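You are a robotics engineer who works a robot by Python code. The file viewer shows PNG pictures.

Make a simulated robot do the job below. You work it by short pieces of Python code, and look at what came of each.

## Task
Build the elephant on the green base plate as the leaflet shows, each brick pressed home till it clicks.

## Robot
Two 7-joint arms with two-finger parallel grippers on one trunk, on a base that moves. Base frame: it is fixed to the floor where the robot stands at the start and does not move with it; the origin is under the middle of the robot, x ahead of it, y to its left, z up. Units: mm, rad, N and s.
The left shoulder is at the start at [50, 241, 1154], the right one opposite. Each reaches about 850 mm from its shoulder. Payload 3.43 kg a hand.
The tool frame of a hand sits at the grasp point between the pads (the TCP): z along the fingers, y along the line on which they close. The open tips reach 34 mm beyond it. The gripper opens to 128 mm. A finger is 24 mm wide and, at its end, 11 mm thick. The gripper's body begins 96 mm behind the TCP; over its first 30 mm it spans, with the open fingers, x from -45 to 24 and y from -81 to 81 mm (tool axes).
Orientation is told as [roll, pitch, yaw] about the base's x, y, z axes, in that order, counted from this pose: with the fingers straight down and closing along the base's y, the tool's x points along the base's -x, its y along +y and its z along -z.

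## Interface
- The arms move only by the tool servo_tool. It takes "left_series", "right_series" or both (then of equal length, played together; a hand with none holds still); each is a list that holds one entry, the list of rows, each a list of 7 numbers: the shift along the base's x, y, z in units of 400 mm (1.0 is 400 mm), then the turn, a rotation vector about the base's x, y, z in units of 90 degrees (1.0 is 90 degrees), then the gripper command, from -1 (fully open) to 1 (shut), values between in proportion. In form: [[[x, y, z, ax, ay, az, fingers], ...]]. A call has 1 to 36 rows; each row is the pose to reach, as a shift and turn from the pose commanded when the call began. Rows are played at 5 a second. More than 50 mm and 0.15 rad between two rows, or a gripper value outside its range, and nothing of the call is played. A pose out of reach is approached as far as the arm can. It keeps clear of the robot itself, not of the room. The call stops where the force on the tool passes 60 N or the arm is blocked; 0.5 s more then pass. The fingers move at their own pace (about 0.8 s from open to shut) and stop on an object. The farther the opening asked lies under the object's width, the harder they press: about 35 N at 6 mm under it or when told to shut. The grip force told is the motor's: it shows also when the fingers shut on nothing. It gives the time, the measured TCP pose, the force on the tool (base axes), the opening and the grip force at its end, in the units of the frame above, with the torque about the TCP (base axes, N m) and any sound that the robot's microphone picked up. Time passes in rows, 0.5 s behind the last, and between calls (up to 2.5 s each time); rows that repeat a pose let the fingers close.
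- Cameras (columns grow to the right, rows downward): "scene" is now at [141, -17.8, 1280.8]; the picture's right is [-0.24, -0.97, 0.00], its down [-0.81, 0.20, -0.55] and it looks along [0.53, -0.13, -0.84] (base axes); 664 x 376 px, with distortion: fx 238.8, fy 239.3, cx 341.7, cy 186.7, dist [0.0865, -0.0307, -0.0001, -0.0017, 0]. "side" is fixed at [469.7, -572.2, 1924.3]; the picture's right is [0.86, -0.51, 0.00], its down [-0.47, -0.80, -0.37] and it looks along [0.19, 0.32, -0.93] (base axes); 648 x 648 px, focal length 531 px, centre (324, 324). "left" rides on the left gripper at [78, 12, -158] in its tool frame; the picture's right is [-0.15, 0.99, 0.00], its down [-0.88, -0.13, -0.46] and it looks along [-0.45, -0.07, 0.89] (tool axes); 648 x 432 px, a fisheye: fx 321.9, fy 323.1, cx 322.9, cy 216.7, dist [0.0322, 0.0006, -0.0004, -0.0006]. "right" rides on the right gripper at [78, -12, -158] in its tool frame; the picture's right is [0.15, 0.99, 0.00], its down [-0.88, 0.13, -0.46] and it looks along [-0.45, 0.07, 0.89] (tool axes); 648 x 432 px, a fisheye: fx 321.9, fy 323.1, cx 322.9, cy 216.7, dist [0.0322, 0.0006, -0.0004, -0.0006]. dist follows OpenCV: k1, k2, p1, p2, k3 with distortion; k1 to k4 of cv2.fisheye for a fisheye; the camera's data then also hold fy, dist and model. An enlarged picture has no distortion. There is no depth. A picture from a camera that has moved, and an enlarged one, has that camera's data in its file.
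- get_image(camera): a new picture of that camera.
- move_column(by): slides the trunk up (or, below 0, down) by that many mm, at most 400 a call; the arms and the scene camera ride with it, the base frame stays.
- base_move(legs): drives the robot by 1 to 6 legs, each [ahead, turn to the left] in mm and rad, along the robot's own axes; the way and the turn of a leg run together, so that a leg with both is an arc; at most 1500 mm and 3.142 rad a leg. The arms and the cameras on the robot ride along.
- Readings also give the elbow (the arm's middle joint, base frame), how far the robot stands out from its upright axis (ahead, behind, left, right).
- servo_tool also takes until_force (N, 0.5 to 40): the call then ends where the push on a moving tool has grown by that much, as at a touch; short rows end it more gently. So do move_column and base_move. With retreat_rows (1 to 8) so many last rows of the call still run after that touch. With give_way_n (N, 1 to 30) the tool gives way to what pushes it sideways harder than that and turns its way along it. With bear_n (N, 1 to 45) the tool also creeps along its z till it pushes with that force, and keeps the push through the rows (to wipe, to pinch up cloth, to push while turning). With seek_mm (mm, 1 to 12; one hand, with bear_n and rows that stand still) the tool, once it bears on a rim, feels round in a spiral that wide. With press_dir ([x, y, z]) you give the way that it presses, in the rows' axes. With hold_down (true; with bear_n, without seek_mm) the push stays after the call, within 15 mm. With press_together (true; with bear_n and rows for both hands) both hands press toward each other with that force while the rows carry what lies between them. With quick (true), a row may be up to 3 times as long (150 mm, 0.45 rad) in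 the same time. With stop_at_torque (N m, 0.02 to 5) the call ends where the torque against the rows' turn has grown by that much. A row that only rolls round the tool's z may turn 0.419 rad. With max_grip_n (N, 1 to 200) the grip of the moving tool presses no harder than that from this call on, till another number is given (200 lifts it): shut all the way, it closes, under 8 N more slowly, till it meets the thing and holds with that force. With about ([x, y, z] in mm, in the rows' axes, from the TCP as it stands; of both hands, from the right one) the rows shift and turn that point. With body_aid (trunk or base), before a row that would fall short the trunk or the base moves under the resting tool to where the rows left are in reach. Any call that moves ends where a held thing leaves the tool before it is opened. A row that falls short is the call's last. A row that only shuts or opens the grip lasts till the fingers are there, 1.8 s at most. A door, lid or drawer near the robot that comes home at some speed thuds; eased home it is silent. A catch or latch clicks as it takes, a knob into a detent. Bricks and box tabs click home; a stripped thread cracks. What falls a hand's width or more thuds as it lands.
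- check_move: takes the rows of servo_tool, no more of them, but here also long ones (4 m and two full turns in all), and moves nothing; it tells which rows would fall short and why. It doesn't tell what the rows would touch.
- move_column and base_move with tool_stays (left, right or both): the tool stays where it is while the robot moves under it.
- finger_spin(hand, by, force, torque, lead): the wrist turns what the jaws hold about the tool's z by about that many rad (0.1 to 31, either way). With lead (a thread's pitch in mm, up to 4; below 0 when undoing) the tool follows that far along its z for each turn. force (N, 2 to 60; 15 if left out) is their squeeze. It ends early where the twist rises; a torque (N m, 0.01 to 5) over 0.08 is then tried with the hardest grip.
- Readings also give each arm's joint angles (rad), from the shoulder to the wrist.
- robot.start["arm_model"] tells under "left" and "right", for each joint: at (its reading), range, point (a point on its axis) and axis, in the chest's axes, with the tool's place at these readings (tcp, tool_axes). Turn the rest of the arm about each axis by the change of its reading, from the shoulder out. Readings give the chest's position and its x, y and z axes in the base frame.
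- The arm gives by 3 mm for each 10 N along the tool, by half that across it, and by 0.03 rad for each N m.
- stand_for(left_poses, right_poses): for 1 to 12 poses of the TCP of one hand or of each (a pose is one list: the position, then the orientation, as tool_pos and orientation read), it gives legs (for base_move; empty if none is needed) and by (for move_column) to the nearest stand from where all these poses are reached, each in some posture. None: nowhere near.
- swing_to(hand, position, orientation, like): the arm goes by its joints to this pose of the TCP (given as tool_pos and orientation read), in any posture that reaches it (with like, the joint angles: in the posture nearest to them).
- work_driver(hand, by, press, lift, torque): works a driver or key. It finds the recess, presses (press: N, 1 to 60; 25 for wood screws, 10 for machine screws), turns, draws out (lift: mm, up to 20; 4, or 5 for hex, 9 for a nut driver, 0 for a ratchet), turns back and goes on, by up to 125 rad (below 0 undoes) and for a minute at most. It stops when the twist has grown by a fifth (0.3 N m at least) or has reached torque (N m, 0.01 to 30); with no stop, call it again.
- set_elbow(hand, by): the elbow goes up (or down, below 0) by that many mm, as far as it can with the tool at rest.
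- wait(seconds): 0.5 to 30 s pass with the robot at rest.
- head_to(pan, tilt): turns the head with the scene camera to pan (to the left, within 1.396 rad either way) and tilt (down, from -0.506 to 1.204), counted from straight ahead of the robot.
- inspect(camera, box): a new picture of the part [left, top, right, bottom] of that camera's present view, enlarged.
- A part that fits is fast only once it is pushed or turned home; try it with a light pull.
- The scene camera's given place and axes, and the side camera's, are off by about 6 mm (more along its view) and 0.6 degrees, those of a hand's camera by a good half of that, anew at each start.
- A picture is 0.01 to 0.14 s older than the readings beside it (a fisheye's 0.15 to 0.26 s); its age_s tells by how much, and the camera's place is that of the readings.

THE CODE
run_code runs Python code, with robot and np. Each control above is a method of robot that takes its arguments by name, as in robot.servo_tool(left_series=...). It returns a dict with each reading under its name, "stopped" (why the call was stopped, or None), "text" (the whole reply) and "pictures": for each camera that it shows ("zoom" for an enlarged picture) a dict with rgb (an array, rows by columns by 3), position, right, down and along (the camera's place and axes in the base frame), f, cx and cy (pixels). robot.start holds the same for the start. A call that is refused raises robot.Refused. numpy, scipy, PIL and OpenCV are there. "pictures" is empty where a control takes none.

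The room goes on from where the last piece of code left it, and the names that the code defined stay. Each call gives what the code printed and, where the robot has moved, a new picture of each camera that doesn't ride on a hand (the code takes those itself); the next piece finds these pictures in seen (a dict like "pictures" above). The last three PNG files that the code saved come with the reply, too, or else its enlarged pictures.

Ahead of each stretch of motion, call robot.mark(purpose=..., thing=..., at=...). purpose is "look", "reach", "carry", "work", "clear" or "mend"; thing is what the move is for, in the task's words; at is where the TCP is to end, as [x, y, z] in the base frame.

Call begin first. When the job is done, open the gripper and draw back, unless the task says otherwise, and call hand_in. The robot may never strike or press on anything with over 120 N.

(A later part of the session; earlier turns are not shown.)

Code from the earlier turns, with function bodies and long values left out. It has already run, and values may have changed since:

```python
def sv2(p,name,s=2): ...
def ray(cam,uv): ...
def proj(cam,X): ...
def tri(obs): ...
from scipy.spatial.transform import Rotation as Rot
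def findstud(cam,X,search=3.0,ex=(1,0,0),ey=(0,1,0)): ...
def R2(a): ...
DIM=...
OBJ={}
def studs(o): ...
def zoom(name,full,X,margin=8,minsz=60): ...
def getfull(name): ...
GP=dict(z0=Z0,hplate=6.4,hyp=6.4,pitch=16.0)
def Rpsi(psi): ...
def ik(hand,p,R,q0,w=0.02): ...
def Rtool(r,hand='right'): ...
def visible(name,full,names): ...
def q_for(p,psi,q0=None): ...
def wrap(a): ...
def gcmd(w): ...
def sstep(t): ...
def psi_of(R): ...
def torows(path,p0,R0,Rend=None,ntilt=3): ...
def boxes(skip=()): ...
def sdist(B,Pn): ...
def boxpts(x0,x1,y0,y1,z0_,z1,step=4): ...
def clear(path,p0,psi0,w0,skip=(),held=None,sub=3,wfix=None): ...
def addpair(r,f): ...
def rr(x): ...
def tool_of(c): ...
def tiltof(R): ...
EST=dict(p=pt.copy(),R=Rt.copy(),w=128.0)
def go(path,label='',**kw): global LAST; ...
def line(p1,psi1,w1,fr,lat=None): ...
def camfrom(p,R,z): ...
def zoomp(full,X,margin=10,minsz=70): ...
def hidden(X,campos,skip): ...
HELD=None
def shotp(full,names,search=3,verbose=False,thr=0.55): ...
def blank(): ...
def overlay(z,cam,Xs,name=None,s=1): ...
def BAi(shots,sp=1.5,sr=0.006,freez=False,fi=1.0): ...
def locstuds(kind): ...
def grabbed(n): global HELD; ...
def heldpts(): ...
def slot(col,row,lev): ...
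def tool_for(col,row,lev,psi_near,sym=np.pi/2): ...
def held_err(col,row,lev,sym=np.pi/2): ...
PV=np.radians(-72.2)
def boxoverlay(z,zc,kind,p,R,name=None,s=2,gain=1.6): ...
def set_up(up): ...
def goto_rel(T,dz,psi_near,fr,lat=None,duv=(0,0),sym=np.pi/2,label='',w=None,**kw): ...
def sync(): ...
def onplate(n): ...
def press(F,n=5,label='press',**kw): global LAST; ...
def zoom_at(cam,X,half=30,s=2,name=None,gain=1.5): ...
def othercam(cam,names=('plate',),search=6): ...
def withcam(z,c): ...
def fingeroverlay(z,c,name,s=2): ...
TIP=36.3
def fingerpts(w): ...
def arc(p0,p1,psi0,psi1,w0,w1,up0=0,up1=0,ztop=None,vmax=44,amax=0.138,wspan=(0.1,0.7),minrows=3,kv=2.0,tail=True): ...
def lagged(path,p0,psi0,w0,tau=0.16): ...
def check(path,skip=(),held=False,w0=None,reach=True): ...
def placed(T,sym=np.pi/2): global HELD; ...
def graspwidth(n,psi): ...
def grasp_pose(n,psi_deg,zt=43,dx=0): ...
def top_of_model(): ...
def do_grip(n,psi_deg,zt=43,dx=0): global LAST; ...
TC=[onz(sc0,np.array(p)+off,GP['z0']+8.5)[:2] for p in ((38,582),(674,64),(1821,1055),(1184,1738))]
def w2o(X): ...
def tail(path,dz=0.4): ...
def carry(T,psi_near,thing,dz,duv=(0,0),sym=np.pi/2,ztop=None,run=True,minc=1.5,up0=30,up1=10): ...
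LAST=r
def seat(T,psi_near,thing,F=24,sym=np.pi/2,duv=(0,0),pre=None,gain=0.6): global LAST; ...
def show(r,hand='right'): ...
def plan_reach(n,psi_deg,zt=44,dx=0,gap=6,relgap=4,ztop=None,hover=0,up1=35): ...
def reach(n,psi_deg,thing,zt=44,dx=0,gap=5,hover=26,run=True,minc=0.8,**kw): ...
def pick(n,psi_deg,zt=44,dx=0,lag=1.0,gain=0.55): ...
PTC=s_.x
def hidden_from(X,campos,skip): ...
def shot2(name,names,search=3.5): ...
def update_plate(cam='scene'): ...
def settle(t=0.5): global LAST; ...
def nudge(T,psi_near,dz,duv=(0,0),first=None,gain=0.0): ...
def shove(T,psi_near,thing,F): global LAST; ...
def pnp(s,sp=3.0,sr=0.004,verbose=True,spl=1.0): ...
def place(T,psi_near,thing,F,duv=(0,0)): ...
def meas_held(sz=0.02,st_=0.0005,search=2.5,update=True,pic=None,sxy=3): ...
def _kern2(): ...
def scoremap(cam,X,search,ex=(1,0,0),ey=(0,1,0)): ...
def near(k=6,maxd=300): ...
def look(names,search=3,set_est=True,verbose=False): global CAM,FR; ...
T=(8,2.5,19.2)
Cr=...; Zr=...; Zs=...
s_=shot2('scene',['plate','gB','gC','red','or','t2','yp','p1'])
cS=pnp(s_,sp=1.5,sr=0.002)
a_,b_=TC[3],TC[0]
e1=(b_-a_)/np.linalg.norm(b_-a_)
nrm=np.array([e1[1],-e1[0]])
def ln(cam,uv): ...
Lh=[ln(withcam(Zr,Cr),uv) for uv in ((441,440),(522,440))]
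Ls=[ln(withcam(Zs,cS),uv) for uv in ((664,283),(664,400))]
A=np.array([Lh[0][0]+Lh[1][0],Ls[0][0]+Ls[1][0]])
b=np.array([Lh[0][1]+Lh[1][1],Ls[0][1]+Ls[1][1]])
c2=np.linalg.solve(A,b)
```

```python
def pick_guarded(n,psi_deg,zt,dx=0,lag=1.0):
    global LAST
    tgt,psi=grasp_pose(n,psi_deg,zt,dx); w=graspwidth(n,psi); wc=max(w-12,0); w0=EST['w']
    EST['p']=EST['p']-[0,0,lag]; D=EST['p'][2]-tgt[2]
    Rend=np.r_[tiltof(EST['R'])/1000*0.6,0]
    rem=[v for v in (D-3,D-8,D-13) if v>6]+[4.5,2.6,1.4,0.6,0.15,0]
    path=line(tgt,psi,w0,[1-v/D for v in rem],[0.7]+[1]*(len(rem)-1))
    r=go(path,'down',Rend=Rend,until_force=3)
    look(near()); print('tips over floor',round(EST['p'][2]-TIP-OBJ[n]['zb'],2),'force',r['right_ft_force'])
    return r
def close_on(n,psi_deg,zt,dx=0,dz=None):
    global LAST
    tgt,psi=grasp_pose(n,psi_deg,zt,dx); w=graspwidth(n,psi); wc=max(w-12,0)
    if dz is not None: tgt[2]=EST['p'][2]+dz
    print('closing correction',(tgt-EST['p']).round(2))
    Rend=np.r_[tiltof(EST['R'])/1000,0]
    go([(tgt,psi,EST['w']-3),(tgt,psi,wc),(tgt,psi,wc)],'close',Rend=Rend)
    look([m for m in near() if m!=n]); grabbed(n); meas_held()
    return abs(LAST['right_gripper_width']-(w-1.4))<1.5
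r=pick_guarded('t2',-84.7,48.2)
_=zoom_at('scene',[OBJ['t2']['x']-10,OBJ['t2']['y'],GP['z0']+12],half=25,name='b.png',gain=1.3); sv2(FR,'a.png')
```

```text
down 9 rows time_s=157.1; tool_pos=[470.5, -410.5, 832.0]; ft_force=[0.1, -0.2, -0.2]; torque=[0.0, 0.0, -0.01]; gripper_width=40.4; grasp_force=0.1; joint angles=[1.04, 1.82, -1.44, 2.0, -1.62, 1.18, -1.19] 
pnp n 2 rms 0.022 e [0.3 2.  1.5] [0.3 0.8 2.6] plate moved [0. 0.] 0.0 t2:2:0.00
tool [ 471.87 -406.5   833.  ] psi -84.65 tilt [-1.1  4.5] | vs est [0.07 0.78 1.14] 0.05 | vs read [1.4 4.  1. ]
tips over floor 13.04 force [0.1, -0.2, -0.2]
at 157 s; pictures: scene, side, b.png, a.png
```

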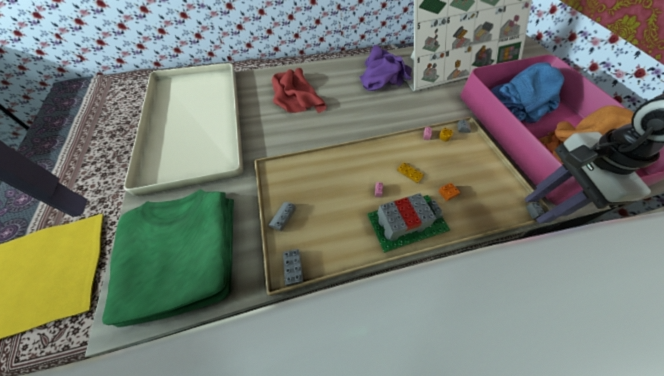

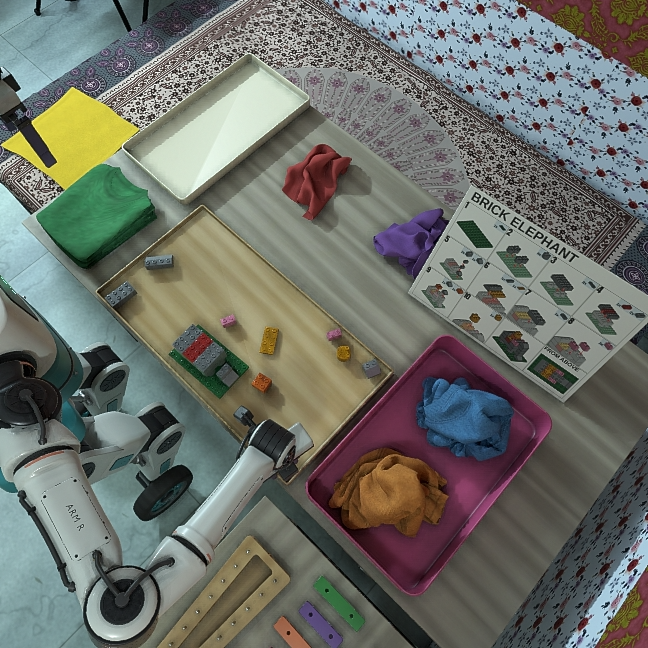

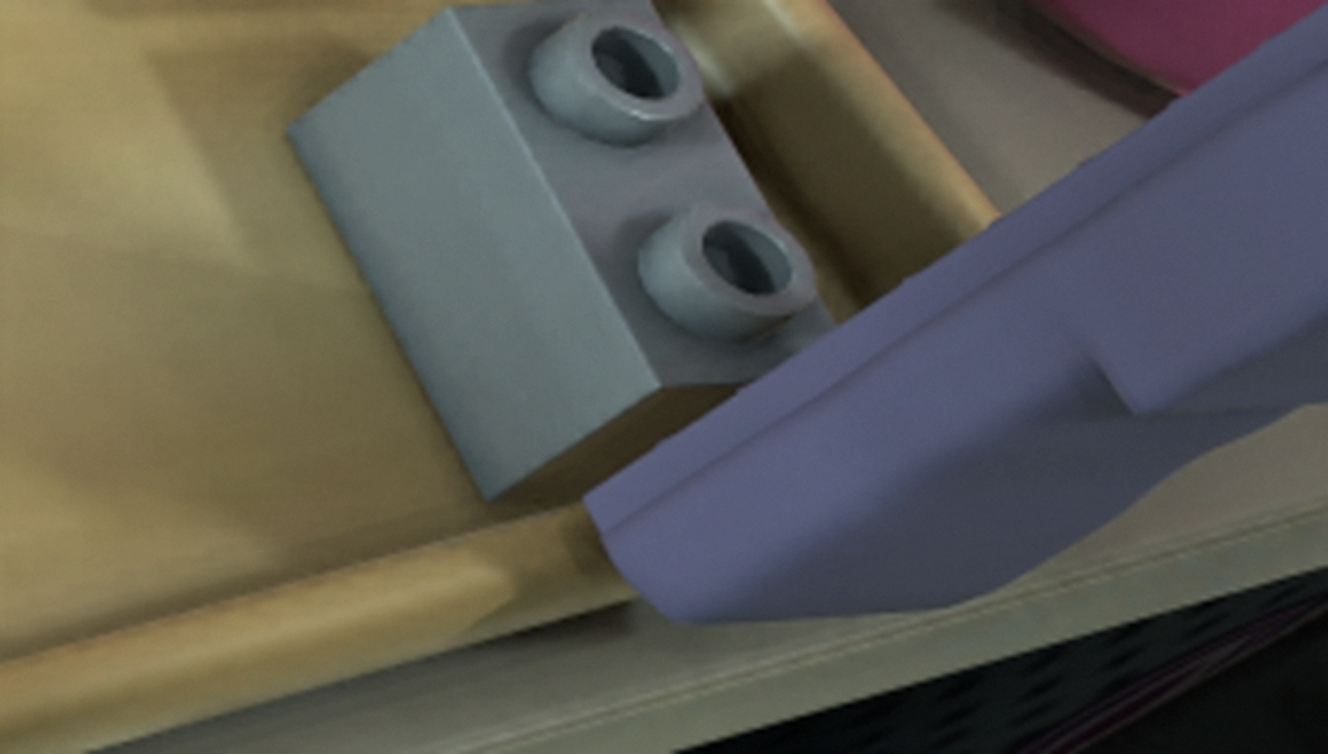

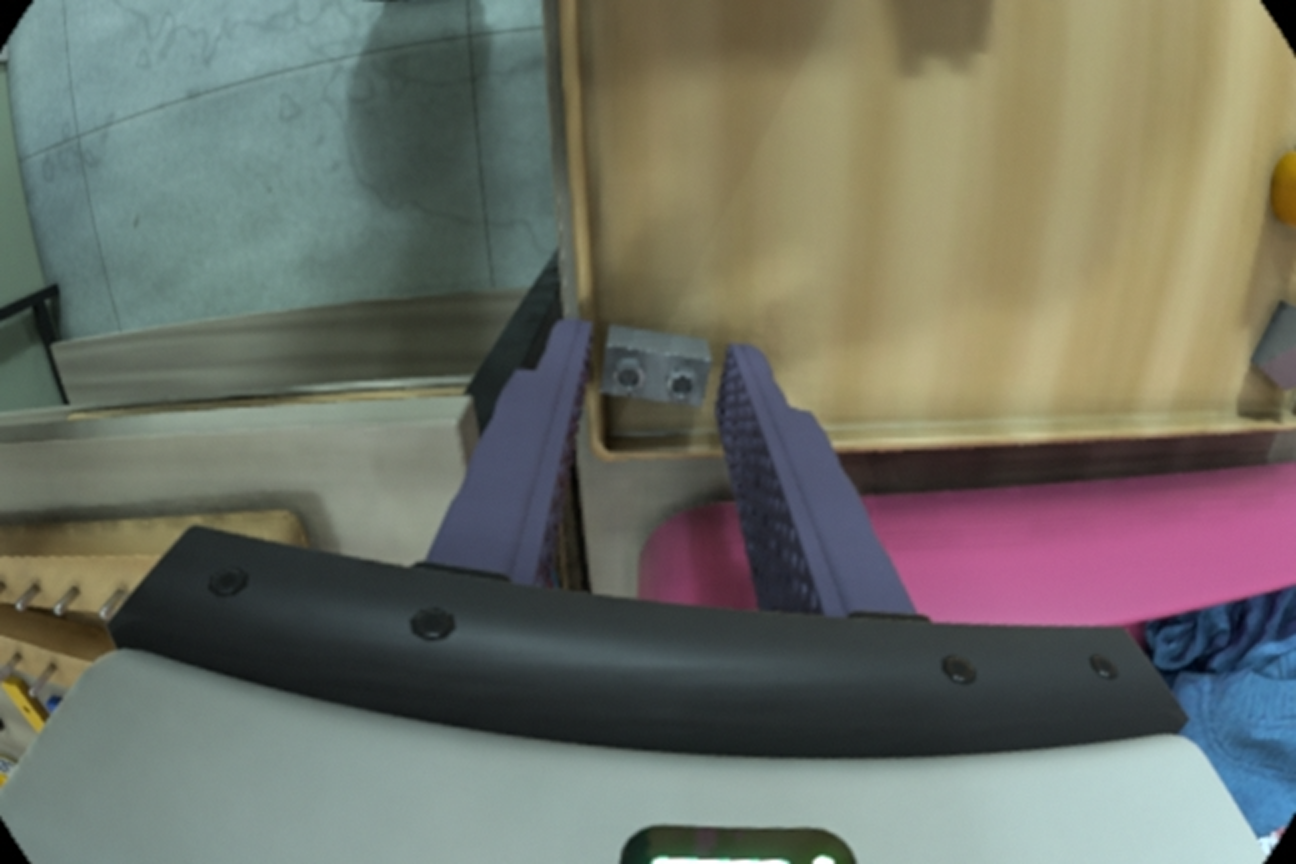

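```python
T=(8,2.5,38.4)
if close_on('t2',-84.7,48.2,dz=0):
    update_plate()
    if carry(T,PV,'second grey 1x2 brick (trunk)',8.5,ztop=905): meas_held(pic='b.png')
sv2(FR,'a.png')
```

```text
closing correction [-0.07 -0.78  0.  ]
close 3 rows time_s=158.2; tool_pos=[471.4, -409.7, 832.3]; ft_force=[0.6, -0.3, -0.2]; torque=[-0.01, 0.02, -0.01]; gripper_width=30.4; grasp_force=34.7; joint angles=[1.04, 1.82, -1.44, 2.0, -1.62, 1.18, -1.19] 
too few studs; using the readings
tool [ 472.09 -409.73  831.86] psi -84.84 tilt [-3.5  4.2] | vs est [ 0.29 -2.45 -1.14] -0.14 | vs read [ 0.7 -0.  -0.4]
held 2 / 2 score 0.69 rms 0.089 change [-1.64 -0.05  0.  ] [-0.   0.   2.4] p [ 0.98  0.1  48.19] yaw 90.0 up [-3.1 -4.5]
scene pnp n 70 rms 0.049 e [-0.2  0.3 -0.3] [-1.1 -0.9 -0.8] plate moved [0.04 0.16] -0.05 plate:18:0.01 gB:8:0.05 gC:8:0.06 red:8:0.02 t1:2:0.08 p1:2:0.03 or:4:0.09 yp:8:0.02 gA:8:0.01 s4:4:0.06
14 rows; clearance [(-1.4, 'wall3'), (4.1, 't1')]
every row is in reach
NOT RUN
at 158 s; pictures: scene, side, a.png
```

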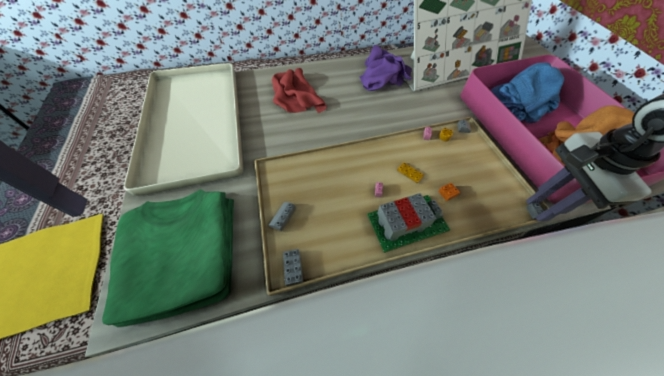

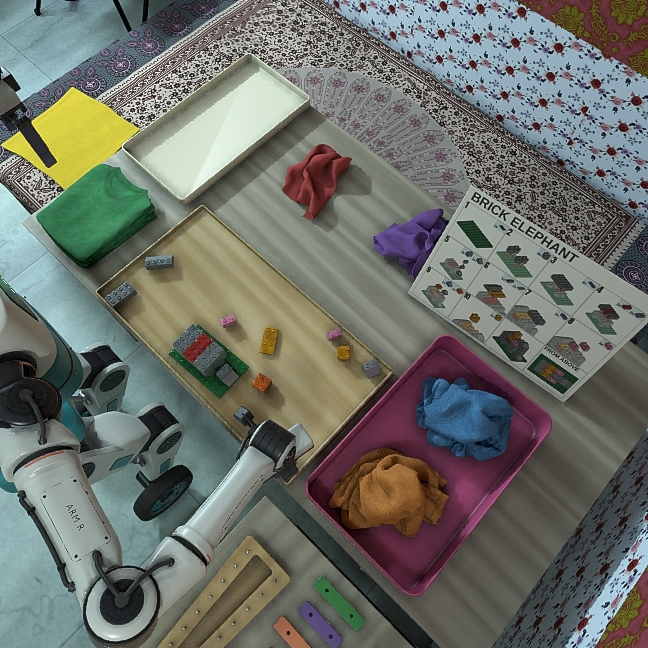

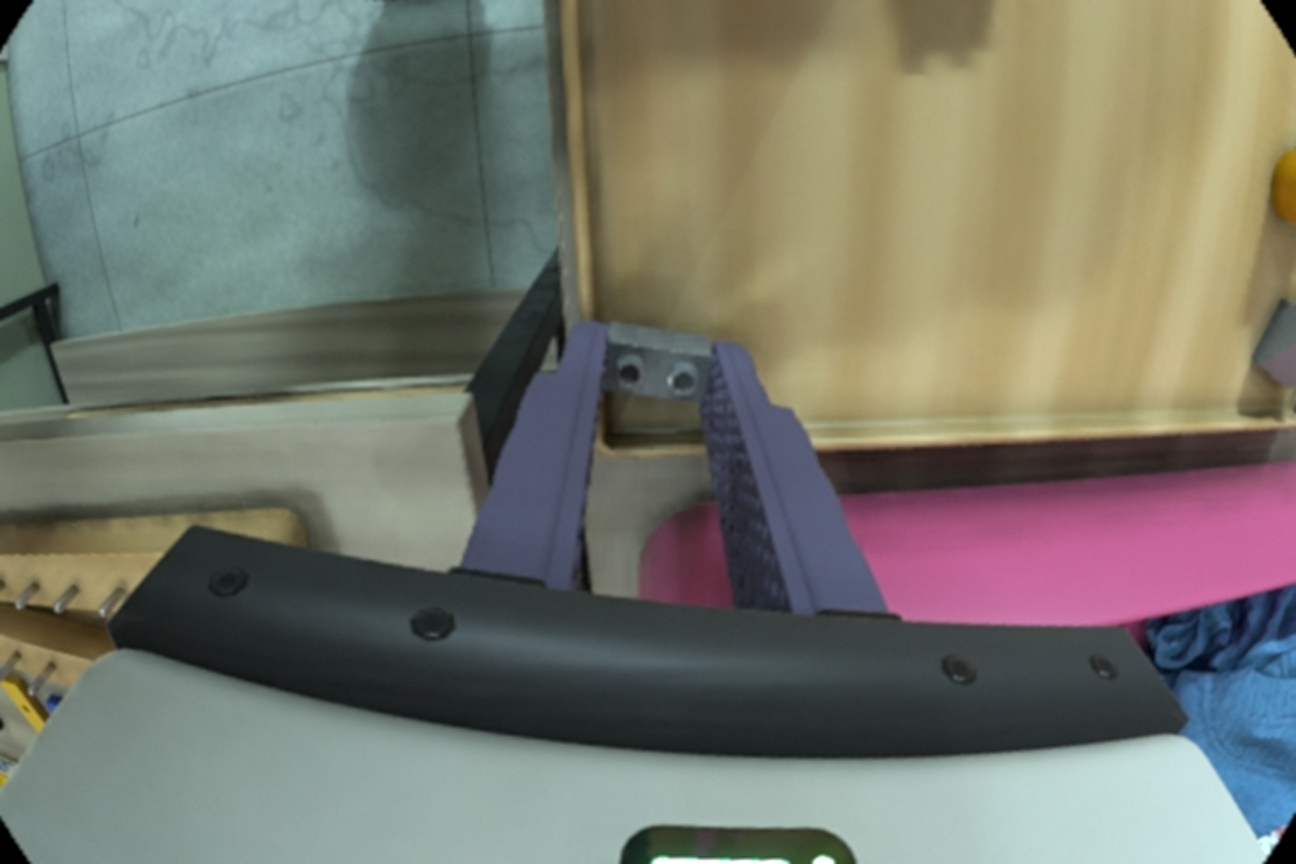

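```python
d=np.array([0,0,0.6]); ray_t=(HELD['p']+HELD['R']@[0,0,23.6]-PTC); HELD['p']=HELD['p']+ray_t/ray_t[2]*0.6; meas_held()
EST['p']=np.array([471.8,-407.8,832.4])
pS,RS,_=tool_for(*T,PV); psi=psi_of(RS)
path=tail(arc(EST['p']+np.r_[nrm*2,0],pS+[0,0,8.5],psi_of(EST['R']),psi,EST['w'],EST['w'],up0=30,up1=10,ztop=905))
c,ok=check(path,held=True)
robot.mark(purpose='carry',thing='second grey 1x2 brick (trunk)',at=pS.round(1).tolist())
go(path,'carry',Rend=Rot.from_matrix(RS@Rpsi(psi).T).as_rotvec()); look(near(),search=4.5); meas_held(pic='b.png'); held_err(*T)
def stereo_held(cam='scene'):
    s_=shot2(cam,[n for n in OBJ if not OBJ[n].get('gone') and (onplate(n) or np.hypot(OBJ[n]['x']-440,OBJ[n]['y']+120)<200)])
    if len(s_['obs'])<8: print('no fix for',cam); return
    c=pnp(s_,sp=1.5,sr=0.002,spl=0.01,verbose=False); L=locstuds(OBJ[HELD['n']]['kind']); Xs=(L@HELD['R'].T+HELD['p'])@EST['R'].T+EST['p']
    z=zoom(cam,getfull(cam),Xs,margin=14,minsz=20); zc=withcam(z,c); out=[]
    for X in Xs:
        a=findstud(zc,X,2.5)
        if a and a[1]>0.6:
            Y,e=tri([(zc,proj(zc,a[0])),(CAM,proj(dict(CAM,f=1,cx=0,cy=0),X))] if False else [(zc,proj(zc,a[0])),(dict(CAM,f=1,fy=1,cx=0,cy=0),proj(dict(CAM,f=1,fy=1,cx=0,cy=0),X))])
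            out.append(Y-X); print(cam,'stud',(Y-X).round(2),e,round(a[1],2))
    return out
stereo_held(); sv2(FR,'a.png')
```

```text
held 2 / 2 score 0.7 rms 0.079 change [ 0.02 -0.    0.  ] [-0.   0.   0.1] p [ 0.75  0.14 48.79] yaw 90.0 up [-3.1 -4.5]
14 rows; clearance [(-0.8, 'wall3'), (4.1, 't1')]
every row is in reach
carry 14 rows time_s=161.1; tool_pos=[457.8, -175.8, 884.8]; ft_force=[-0.7, 0.4, 0.7]; torque=[-0.01, -0.02, 0.0]; gripper_width=30.4; grasp_force=34.6; joint angles=[1.14, 1.26, -1.24, 2.32, -1.72, 1.59, -0.61] 
pnp n 41 rms 0.043 e [-1.6  2.6  1.1] [ 0.4 -0.3  0.8] plate moved [ 0.09 -0.21] 0.08 red:8:0.03 plate:5:0.04 gC:8:0.03 gB:8:0.03 p1:2:0.05 or:2:0.05 yp:8:0.01
tool [ 456.71 -173.53  885.75] psi -70.54 tilt [4.8 0.5] | vs est [-1.32 -0.69 -0.01] -0.41 | vs read [-1.1  2.3  0.9]
held 2 / 2 score 0.68 rms 0.08 change [-0.02  0.04  0.  ] [-0.   0.  -0.4] p [ 0.73  0.19 48.79] yaw 89.98 up [-3.1 -4.6]
brick vs seat: u -0.39 v -1.24 z 8.50 yaw -0.47 deg, lean(u,v) [ 7.7 -5.7] mrad
scene stud [-0.19  0.61  1.06] [0.3, 0.3] 0.81
at 161 s; pictures: scene, side, b.png, a.png
```

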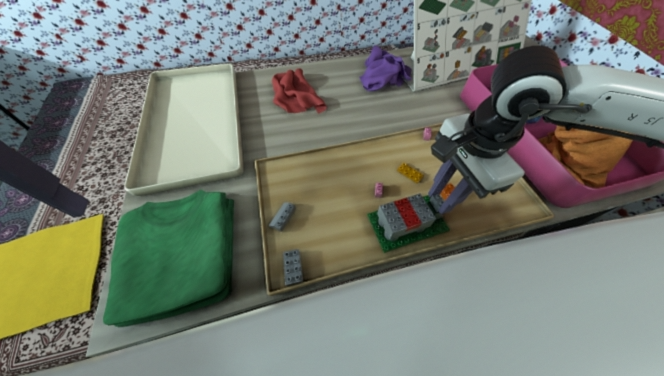

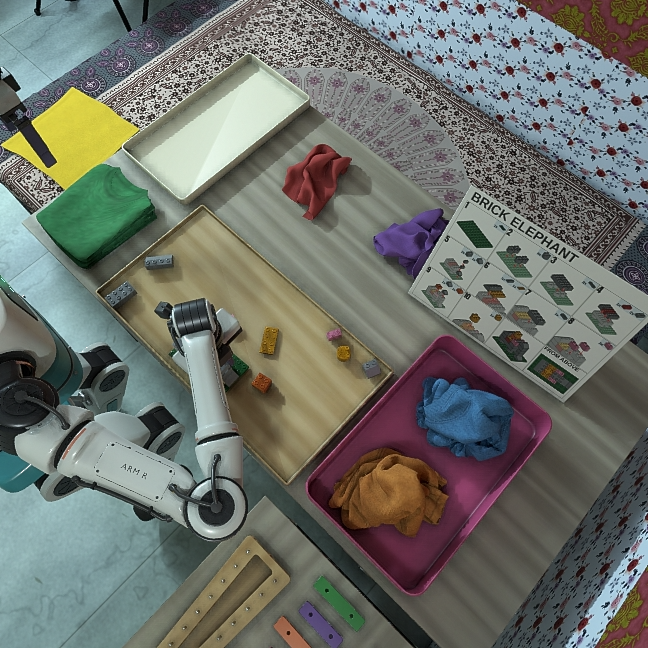

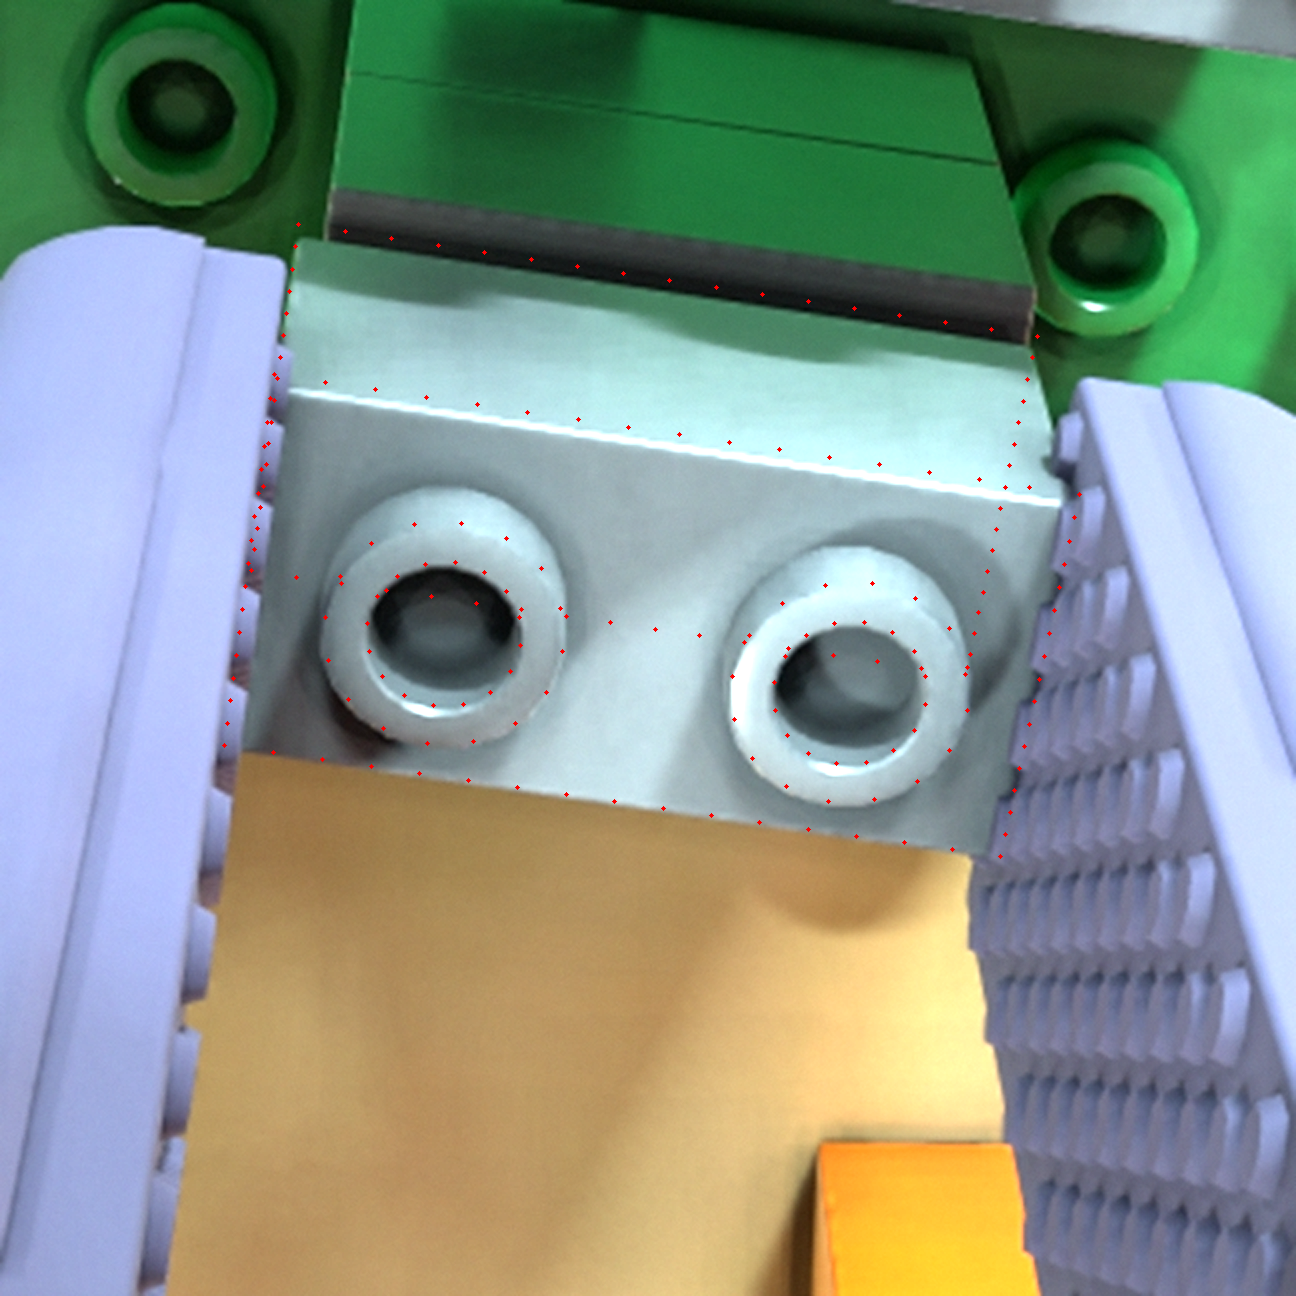

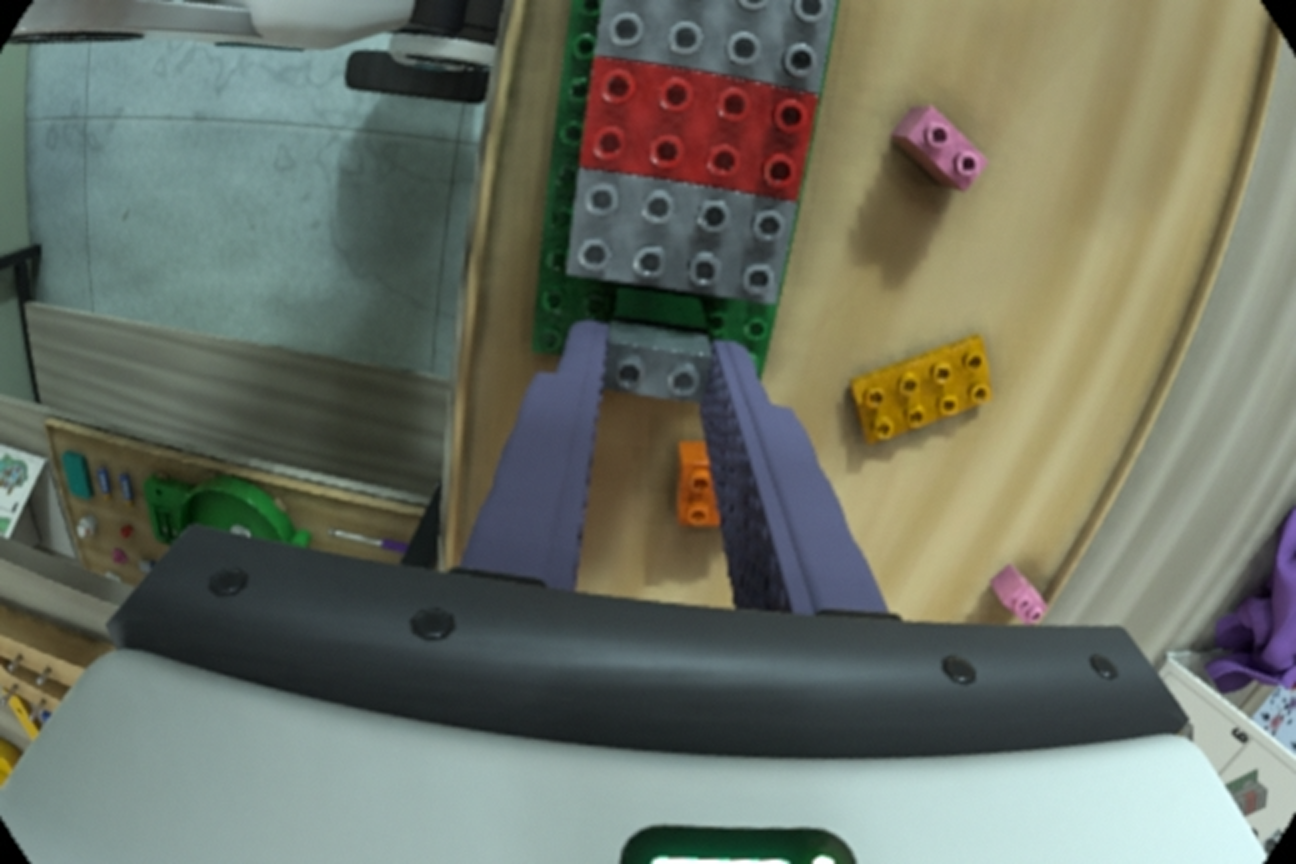

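```python
ok=place(T,PV,'second grey 1x2 brick (trunk)',18,duv=(-0.1,-0.35)); sv2(FR,'a.png')
```

```text
nudge 6 rows time_s=162.6; tool_pos=[457.4, -175.2, 879.8]; ft_force=[-0.4, -0.1, 4.1]; torque=[-0.03, -0.01, 0.0]; gripper_width=30.4; grasp_force=34.6; joint angles=[1.13, 1.26, -1.25, 2.31, -1.74, 1.58, -0.62] 
pnp n 40 rms 0.039 e [-1.3  1.9  1. ] [-0.2  1.2  0.3] plate moved [-0.1  -0.12] -0.11 red:8:0.03 plate:4:0.04 gC:8:0.01 gB:8:0.02 p1:2:0.07 or:2:0.06 yp:8:0.01
tool [ 457.8  -173.53  880.22] psi -70.05 tilt [3.6 1. ] | vs est [ 0.14 -0.03  1.17] 0.02 | vs read [0.4 1.7 0.4]
held 2 / 2 score 0.7 rms 0.071 change [-0.02 -0.    0.  ] [-0.  0. -0.] p [ 0.72  0.18 48.79] yaw 89.98 up [-3.1 -4.6]
brick vs seat: u -0.04 v -0.04 z 2.97 yaw 0.13 deg, lean(u,v) [ 6.8 -4.9] mrad
time_s=164.3; tool_pos=[457.6, -176.5, 877.4]; ft_force=[-1.0, -0.4, 2.7]; torque=[-0.01, 0.08, 0.02]; gripper_width=30.4; grasp_force=34.9; joint angles=[1.12, 1.26, -1.25, 2.31, -1.74, 1.58, -0.62] | STOP: stopped in row 6 (right hand): the force on the tool changed by as much as 
  extra {'heard': 'click'}
pnp n 39 rms 0.042 e [0.3 2.7 1.6] [ 0.6 -0.3 -0.5] plate moved [0.63 0.09] 0.08 red:8:0.03 plate:3:0.07 gC:8:0.02 gB:8:0.02 p1:2:0.08 or:2:0.06 yp:8:0.01
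tool [ 458.66 -173.38  876.9 ] psi -70.02 tilt [3.3 2.9] | vs est [ 0.86  0.14 -0.91] 0.03 | vs read [ 1.1  3.1 -0.5]
held 2 / 2 score 0.71 rms 0.069 change [-0.01 -0.    0.  ] [-0.   0.  -0.1] p [ 0.7   0.18 48.79] yaw 89.97 up [-3.1 -4.6]
brick vs seat: u -0.02 v 0.02 z -0.35 yaw 0.08 deg, lean(u,v) [ 7.2 -3. ] mrad
HEARD click OK
at 164 s; pictures: scene, side, a.png
```

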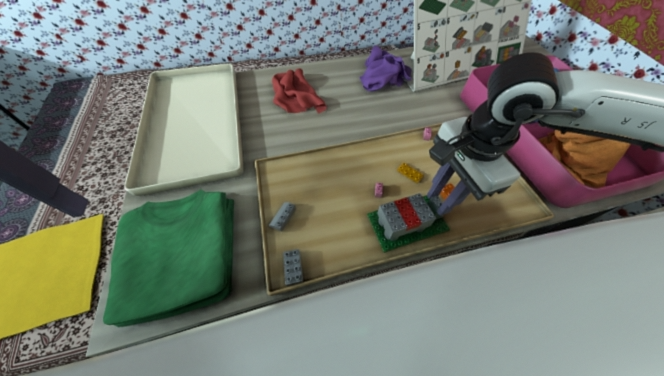

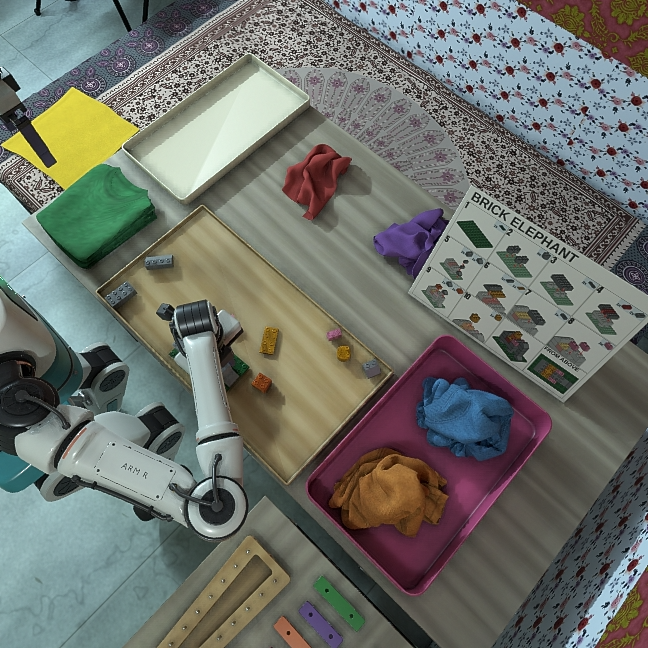

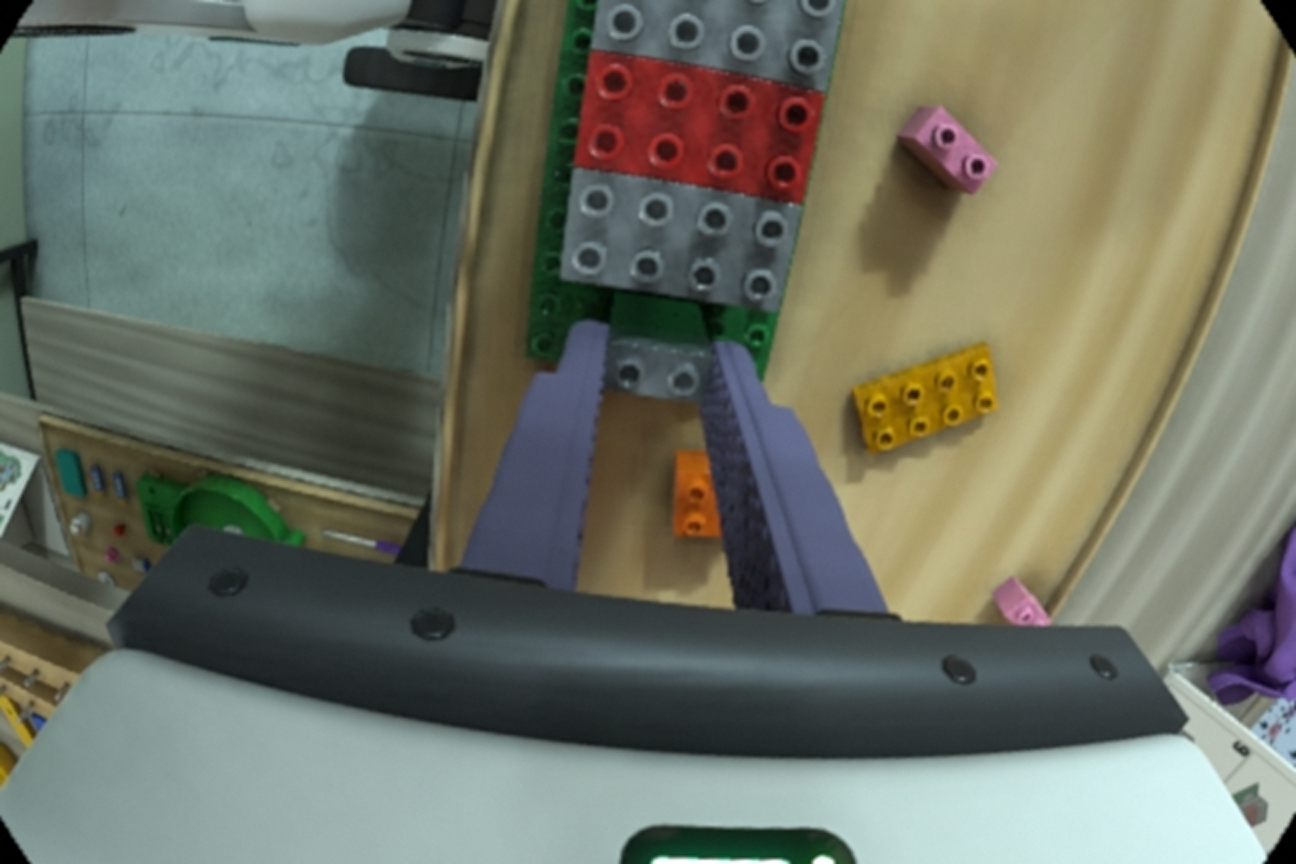

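```python
def boxes(skip=()):
    B=[]
    for n,o in OBJ.items():
        if n in skip or o.get('gone'): continue
        l,w,h_=DIM[o['kind']]
        B.append((n,o['x'],o['y'],o['yaw'],l/2,w/2,o['zb'],o['zb']+h_,o['kind']=='rnd'))
        for X in studs(o): B.append((n+'.stud',X[0],X[1],0,4.7,4.7,o['zb']+h_,X[2],True))
    for i in range(4):
        a,b=TC[i],TC[(i+1)%4]; d=b-a; c=(a+b)/2
        B.append(('wall%d'%i,c[0],c[1],np.arctan2(d[1],d[0]),np.linalg.norm(d)/2,3.0,GP['z0']-5,GP['z0']+11.2,False))
    B.append(('tub',700,-545,np.radians(16),190,128,778,866,False))
    return B
placed(T)
if reach('s4',-113,'grey 2x4 slope (rump)',zt=43,dx=-3.5,gap=4.5,ztop=916):
    T=(1.5,2.5,57.6)
    if pick('s4',-113,zt=43,dx=-3.5):
        update_plate()
        if carry(T,PV,'grey 2x4 slope (rump)',8,ztop=916): meas_held(pic='b.png')
sv2(FR,'a.png')
```

```text
17 rows; clearance [(3.9, 't2'), (19.9, 'gC'), (15.2, 'red'), (9.2, 'gB'), (12.1, 's4')]
every row is in reach
at grasp (4.5, 'wall0')
reach 17 rows time_s=167.8; tool_pos=[443.3, 160.7, 852.6]; ft_force=[-0.5, 0.9, -1.0]; torque=[-0.02, 0.03, 0.0]; gripper_width=72.9; grasp_force=0.0; joint angles=[1.24, 0.08, -1.41, 1.57, -1.9, 1.69, 0.54] 
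pnp n 4 rms 0.008 e [1.3 1.6 1.2] [ 0.3 -0.7 -0.3] plate moved [0. 0.] 0.0 s4:4:0.00
tool [443.9  163.53 854.17] psi -112.87 tilt [-2.7  1.3] | vs est [-0.5   0.85  1.51] 0.15 | vs read [0.6 2.8 1.6]
pick move [  0.5   -0.85 -27.51] -0.15
pick 7 rows time_s=169.7; tool_pos=[444.3, 159.3, 827.4]; ft_force=[-0.3, 0.3, 0.2]; torque=[0.02, -0.01, 0.02]; gripper_width=62.5; grasp_force=35.1; joint angles=[1.2, 0.09, -1.45, 1.55, -1.94, 1.65, 0.52] 
too few studs; using the readings
tool [444.76 162.94 826.11] psi -112.85 tilt [-0.3  0.8] | vs est [ 0.37  0.26 -0.55] 0.17 | vs read [ 0.5  3.6 -1.3]
held 4 / 4 score 0.72 rms 0.112 change [1.17 0.21 0.  ] [-0.   0.  -2.5] p [ 4.32  0.01 42.45] yaw -89.97 up [-0.6 -0.6]
scene pnp n 66 rms 0.045 e [-0.3  0.7 -0.7] [-1.8 -1.3 -1.1] plate moved [-0.21  0.19] -0.09 plate:18:0.01 gB:8:0.01 gC:8:0.09 red:8:0.05 t2:2:0.11 p1:2:0.01 or:4:0.01 yp:8:0.02 gA:8:0.01
15 rows; clearance [(7.2, 'wall0'), (3.6, 'gB')]
every row is in reach
carry 15 rows time_s=172.8; tool_pos=[422.6, -81.8, 899.5]; ft_force=[-0.1, 0.5, -0.4]; torque=[-0.04, 0.01, 0.0]; gripper_width=62.5; grasp_force=35.5; joint angles=[1.34, 0.91, -1.4, 2.34, -1.69, 1.66, -0.23] 
pnp n 24 rms 0.039 e [-0.   3.5  0.6] [-3.5 -0.1  0.9] plate moved [ 0.3  -0.07] -0.0 red:4:0.04 plate:8:0.01 gC:8:0.05 t2:2:0.07 p1:2:0.00
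tool [424.1  -79.71 898.65] psi -70.43 tilt [-4.8 -2. ] | vs est [-0.23 -1.14  0.54] -0.28 | vs read [ 1.5  2.1 -0.9]
held 4 / 4 score 0.79 rms 0.086 change [0.03 0.07 0.  ] [-0.   0.   1.8] p [ 4.35  0.08 42.45] yaw -89.87 up [-0.6 -0.7]
brick vs seat: u 0.99 v -0.74 z 8.52 yaw -0.38 deg, lean(u,v) [-4.6 -0.9] mrad
held 4 / 4 score 0.78 rms 0.084 change [-0.  0.  0.] [-0.  0. -0.] p [ 4.34  0.08 42.45] yaw -89.87 up [-0.6 -0.7]
at 173 s; pictures: scene, side, b.png, a.png
```

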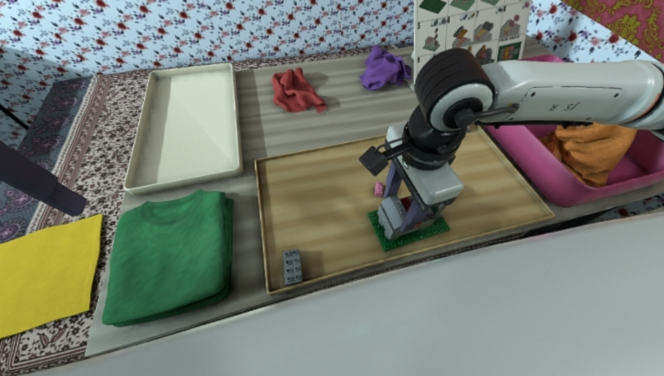

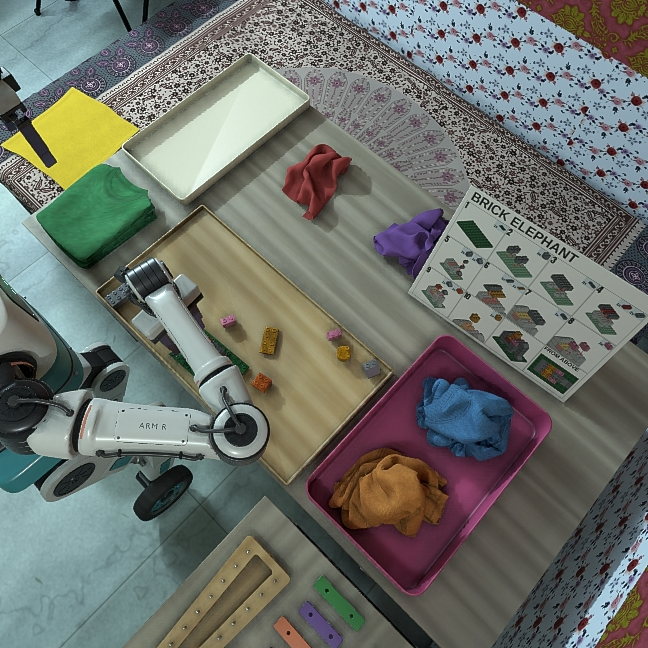

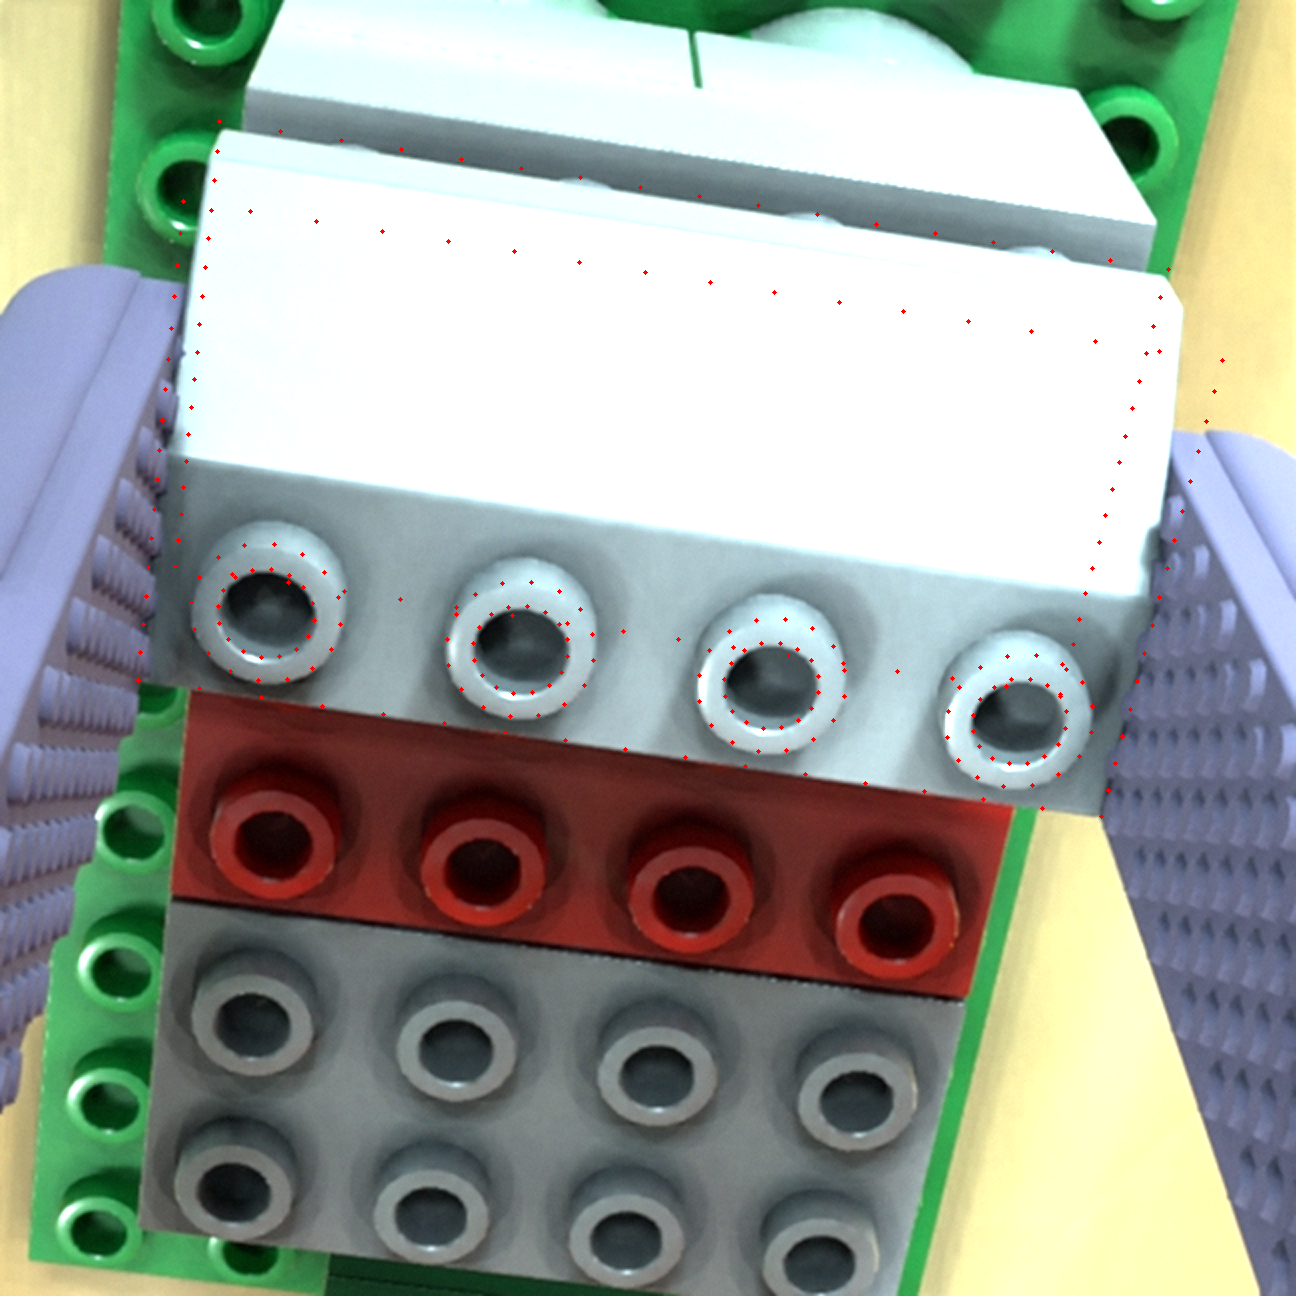

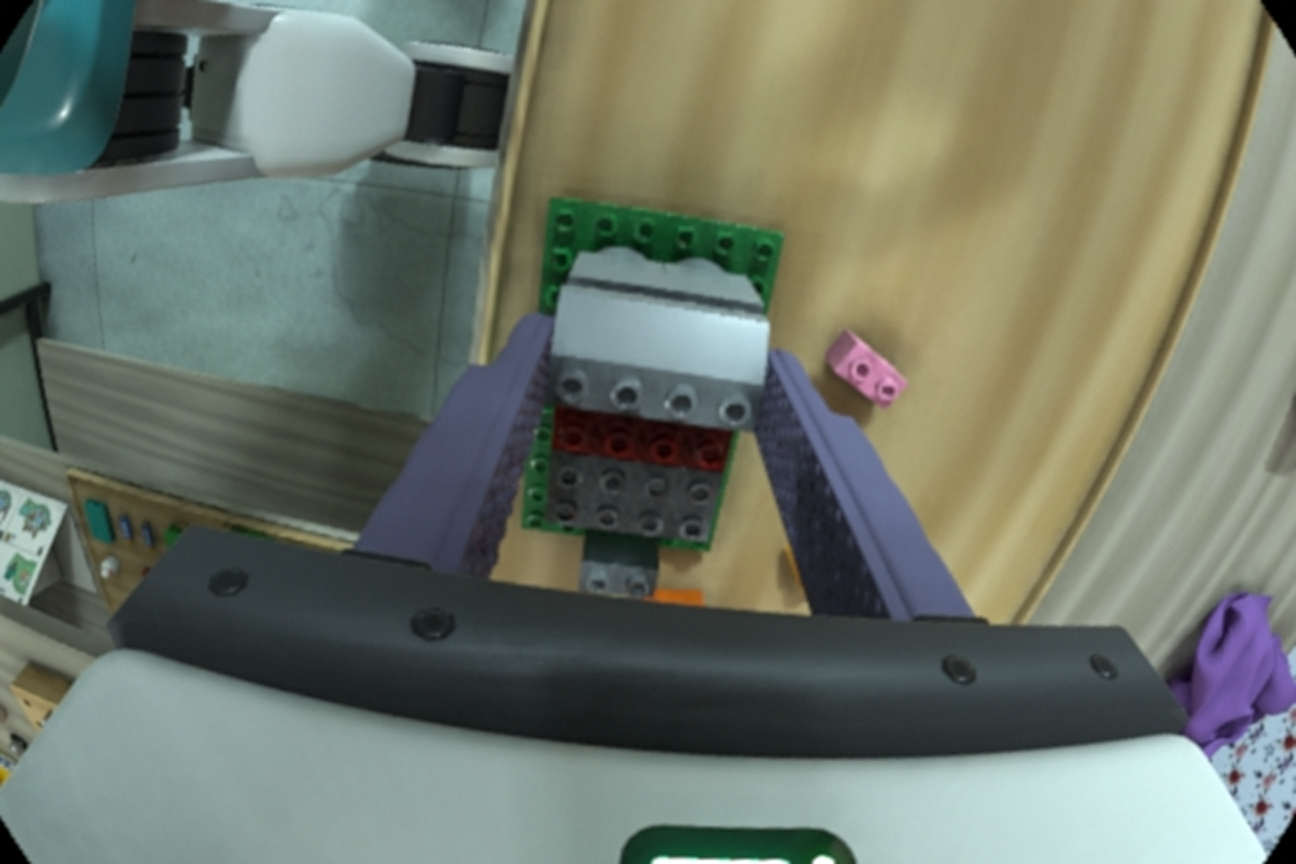

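```python
meas_held(sz=0.35); held_err(*T)
ok=place(T,PV,'grey 2x4 slope (rump)',30,duv=(0.2,-0.25)); sv2(FR,'a.png')
```

```text
held 4 / 4 score 0.79 rms 0.049 change [-0.22  0.05  0.5 ] [-0.   0.   0.2] p [ 4.12  0.13 42.95] yaw -89.86 up [-0.6 -0.7]
brick vs seat: u 1.22 v -0.69 z 8.01 yaw -0.39 deg, lean(u,v) [-4.6 -1. ] mrad
nudge 6 rows time_s=174.3; tool_pos=[423.3, -79.9, 892.8]; ft_force=[-0.6, -0.7, 5.8]; torque=[0.01, 0.02, 0.01]; gripper_width=62.5; grasp_force=34.8; joint angles=[1.33, 0.9, -1.41, 2.34, -1.7, 1.66, -0.24] 
pnp n 22 rms 0.031 e [ 0.4  2.1 -0.2] [-2.  -2.1  0.2] plate moved [0.05 0.38] 0.06 red:4:0.01 plate:8:0.00 gC:8:0.02 p1:2:0.00
tool [424.41 -77.99 893.76] psi -69.94 tilt [-4.5 -2.7] | vs est [0.22 0.6  1.32] 0.1 | vs read [1.1 1.9 1. ]
held 4 / 4 score 0.78 rms 0.048 change [-0.    0.01  0.  ] [-0.   0.   0.1] p [ 4.12  0.14 42.96] yaw -89.86 up [-0.6 -0.8]
brick vs seat: u 0.04 v 0.08 z 3.12 yaw 0.03 deg, lean(u,v) [-4.5 -1.8] mrad
time_s=176.6; tool_pos=[424.1, -80.6, 889.6]; ft_force=[0.9, 0.1, 2.5]; torque=[0.05, -0.05, 0.02]; gripper_width=62.5; grasp_force=34.9; joint angles=[1.32, 0.91, -1.41, 2.33, -1.71, 1.65, -0.24] | STOP: stopped in row 9 (right hand): the force on the tool changed by as much as 
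  extra {'heard': 'click'}
pnp n 22 rms 0.031 e [ 0.6  3.4 -0.1] [-2.   0.7  0.3] plate moved [1.26 0.48] -0.03 red:4:0.01 plate:8:0.01 gC:8:0.01 p1:2:0.00
tool [425.78 -77.62 890.28] psi -69.97 tilt [-2.2 -2.7] | vs est [ 1.36  0.37 -0.27] -0.03 | vs read [1.7 3.  0.7]
held 4 / 4 score 0.78 rms 0.046 change [-0.02  0.01  0.  ] [-0.   0.  -0.4] p [ 4.1   0.15 42.96] yaw -89.88 up [-0.6 -0.8]
brick vs seat: u 0.12 v 0.15 z -0.34 yaw 0.05 deg, lean(u,v) [-2.3 -2.6] mrad
HEARD click OK
at 177 s; pictures: scene, side, a.png
```

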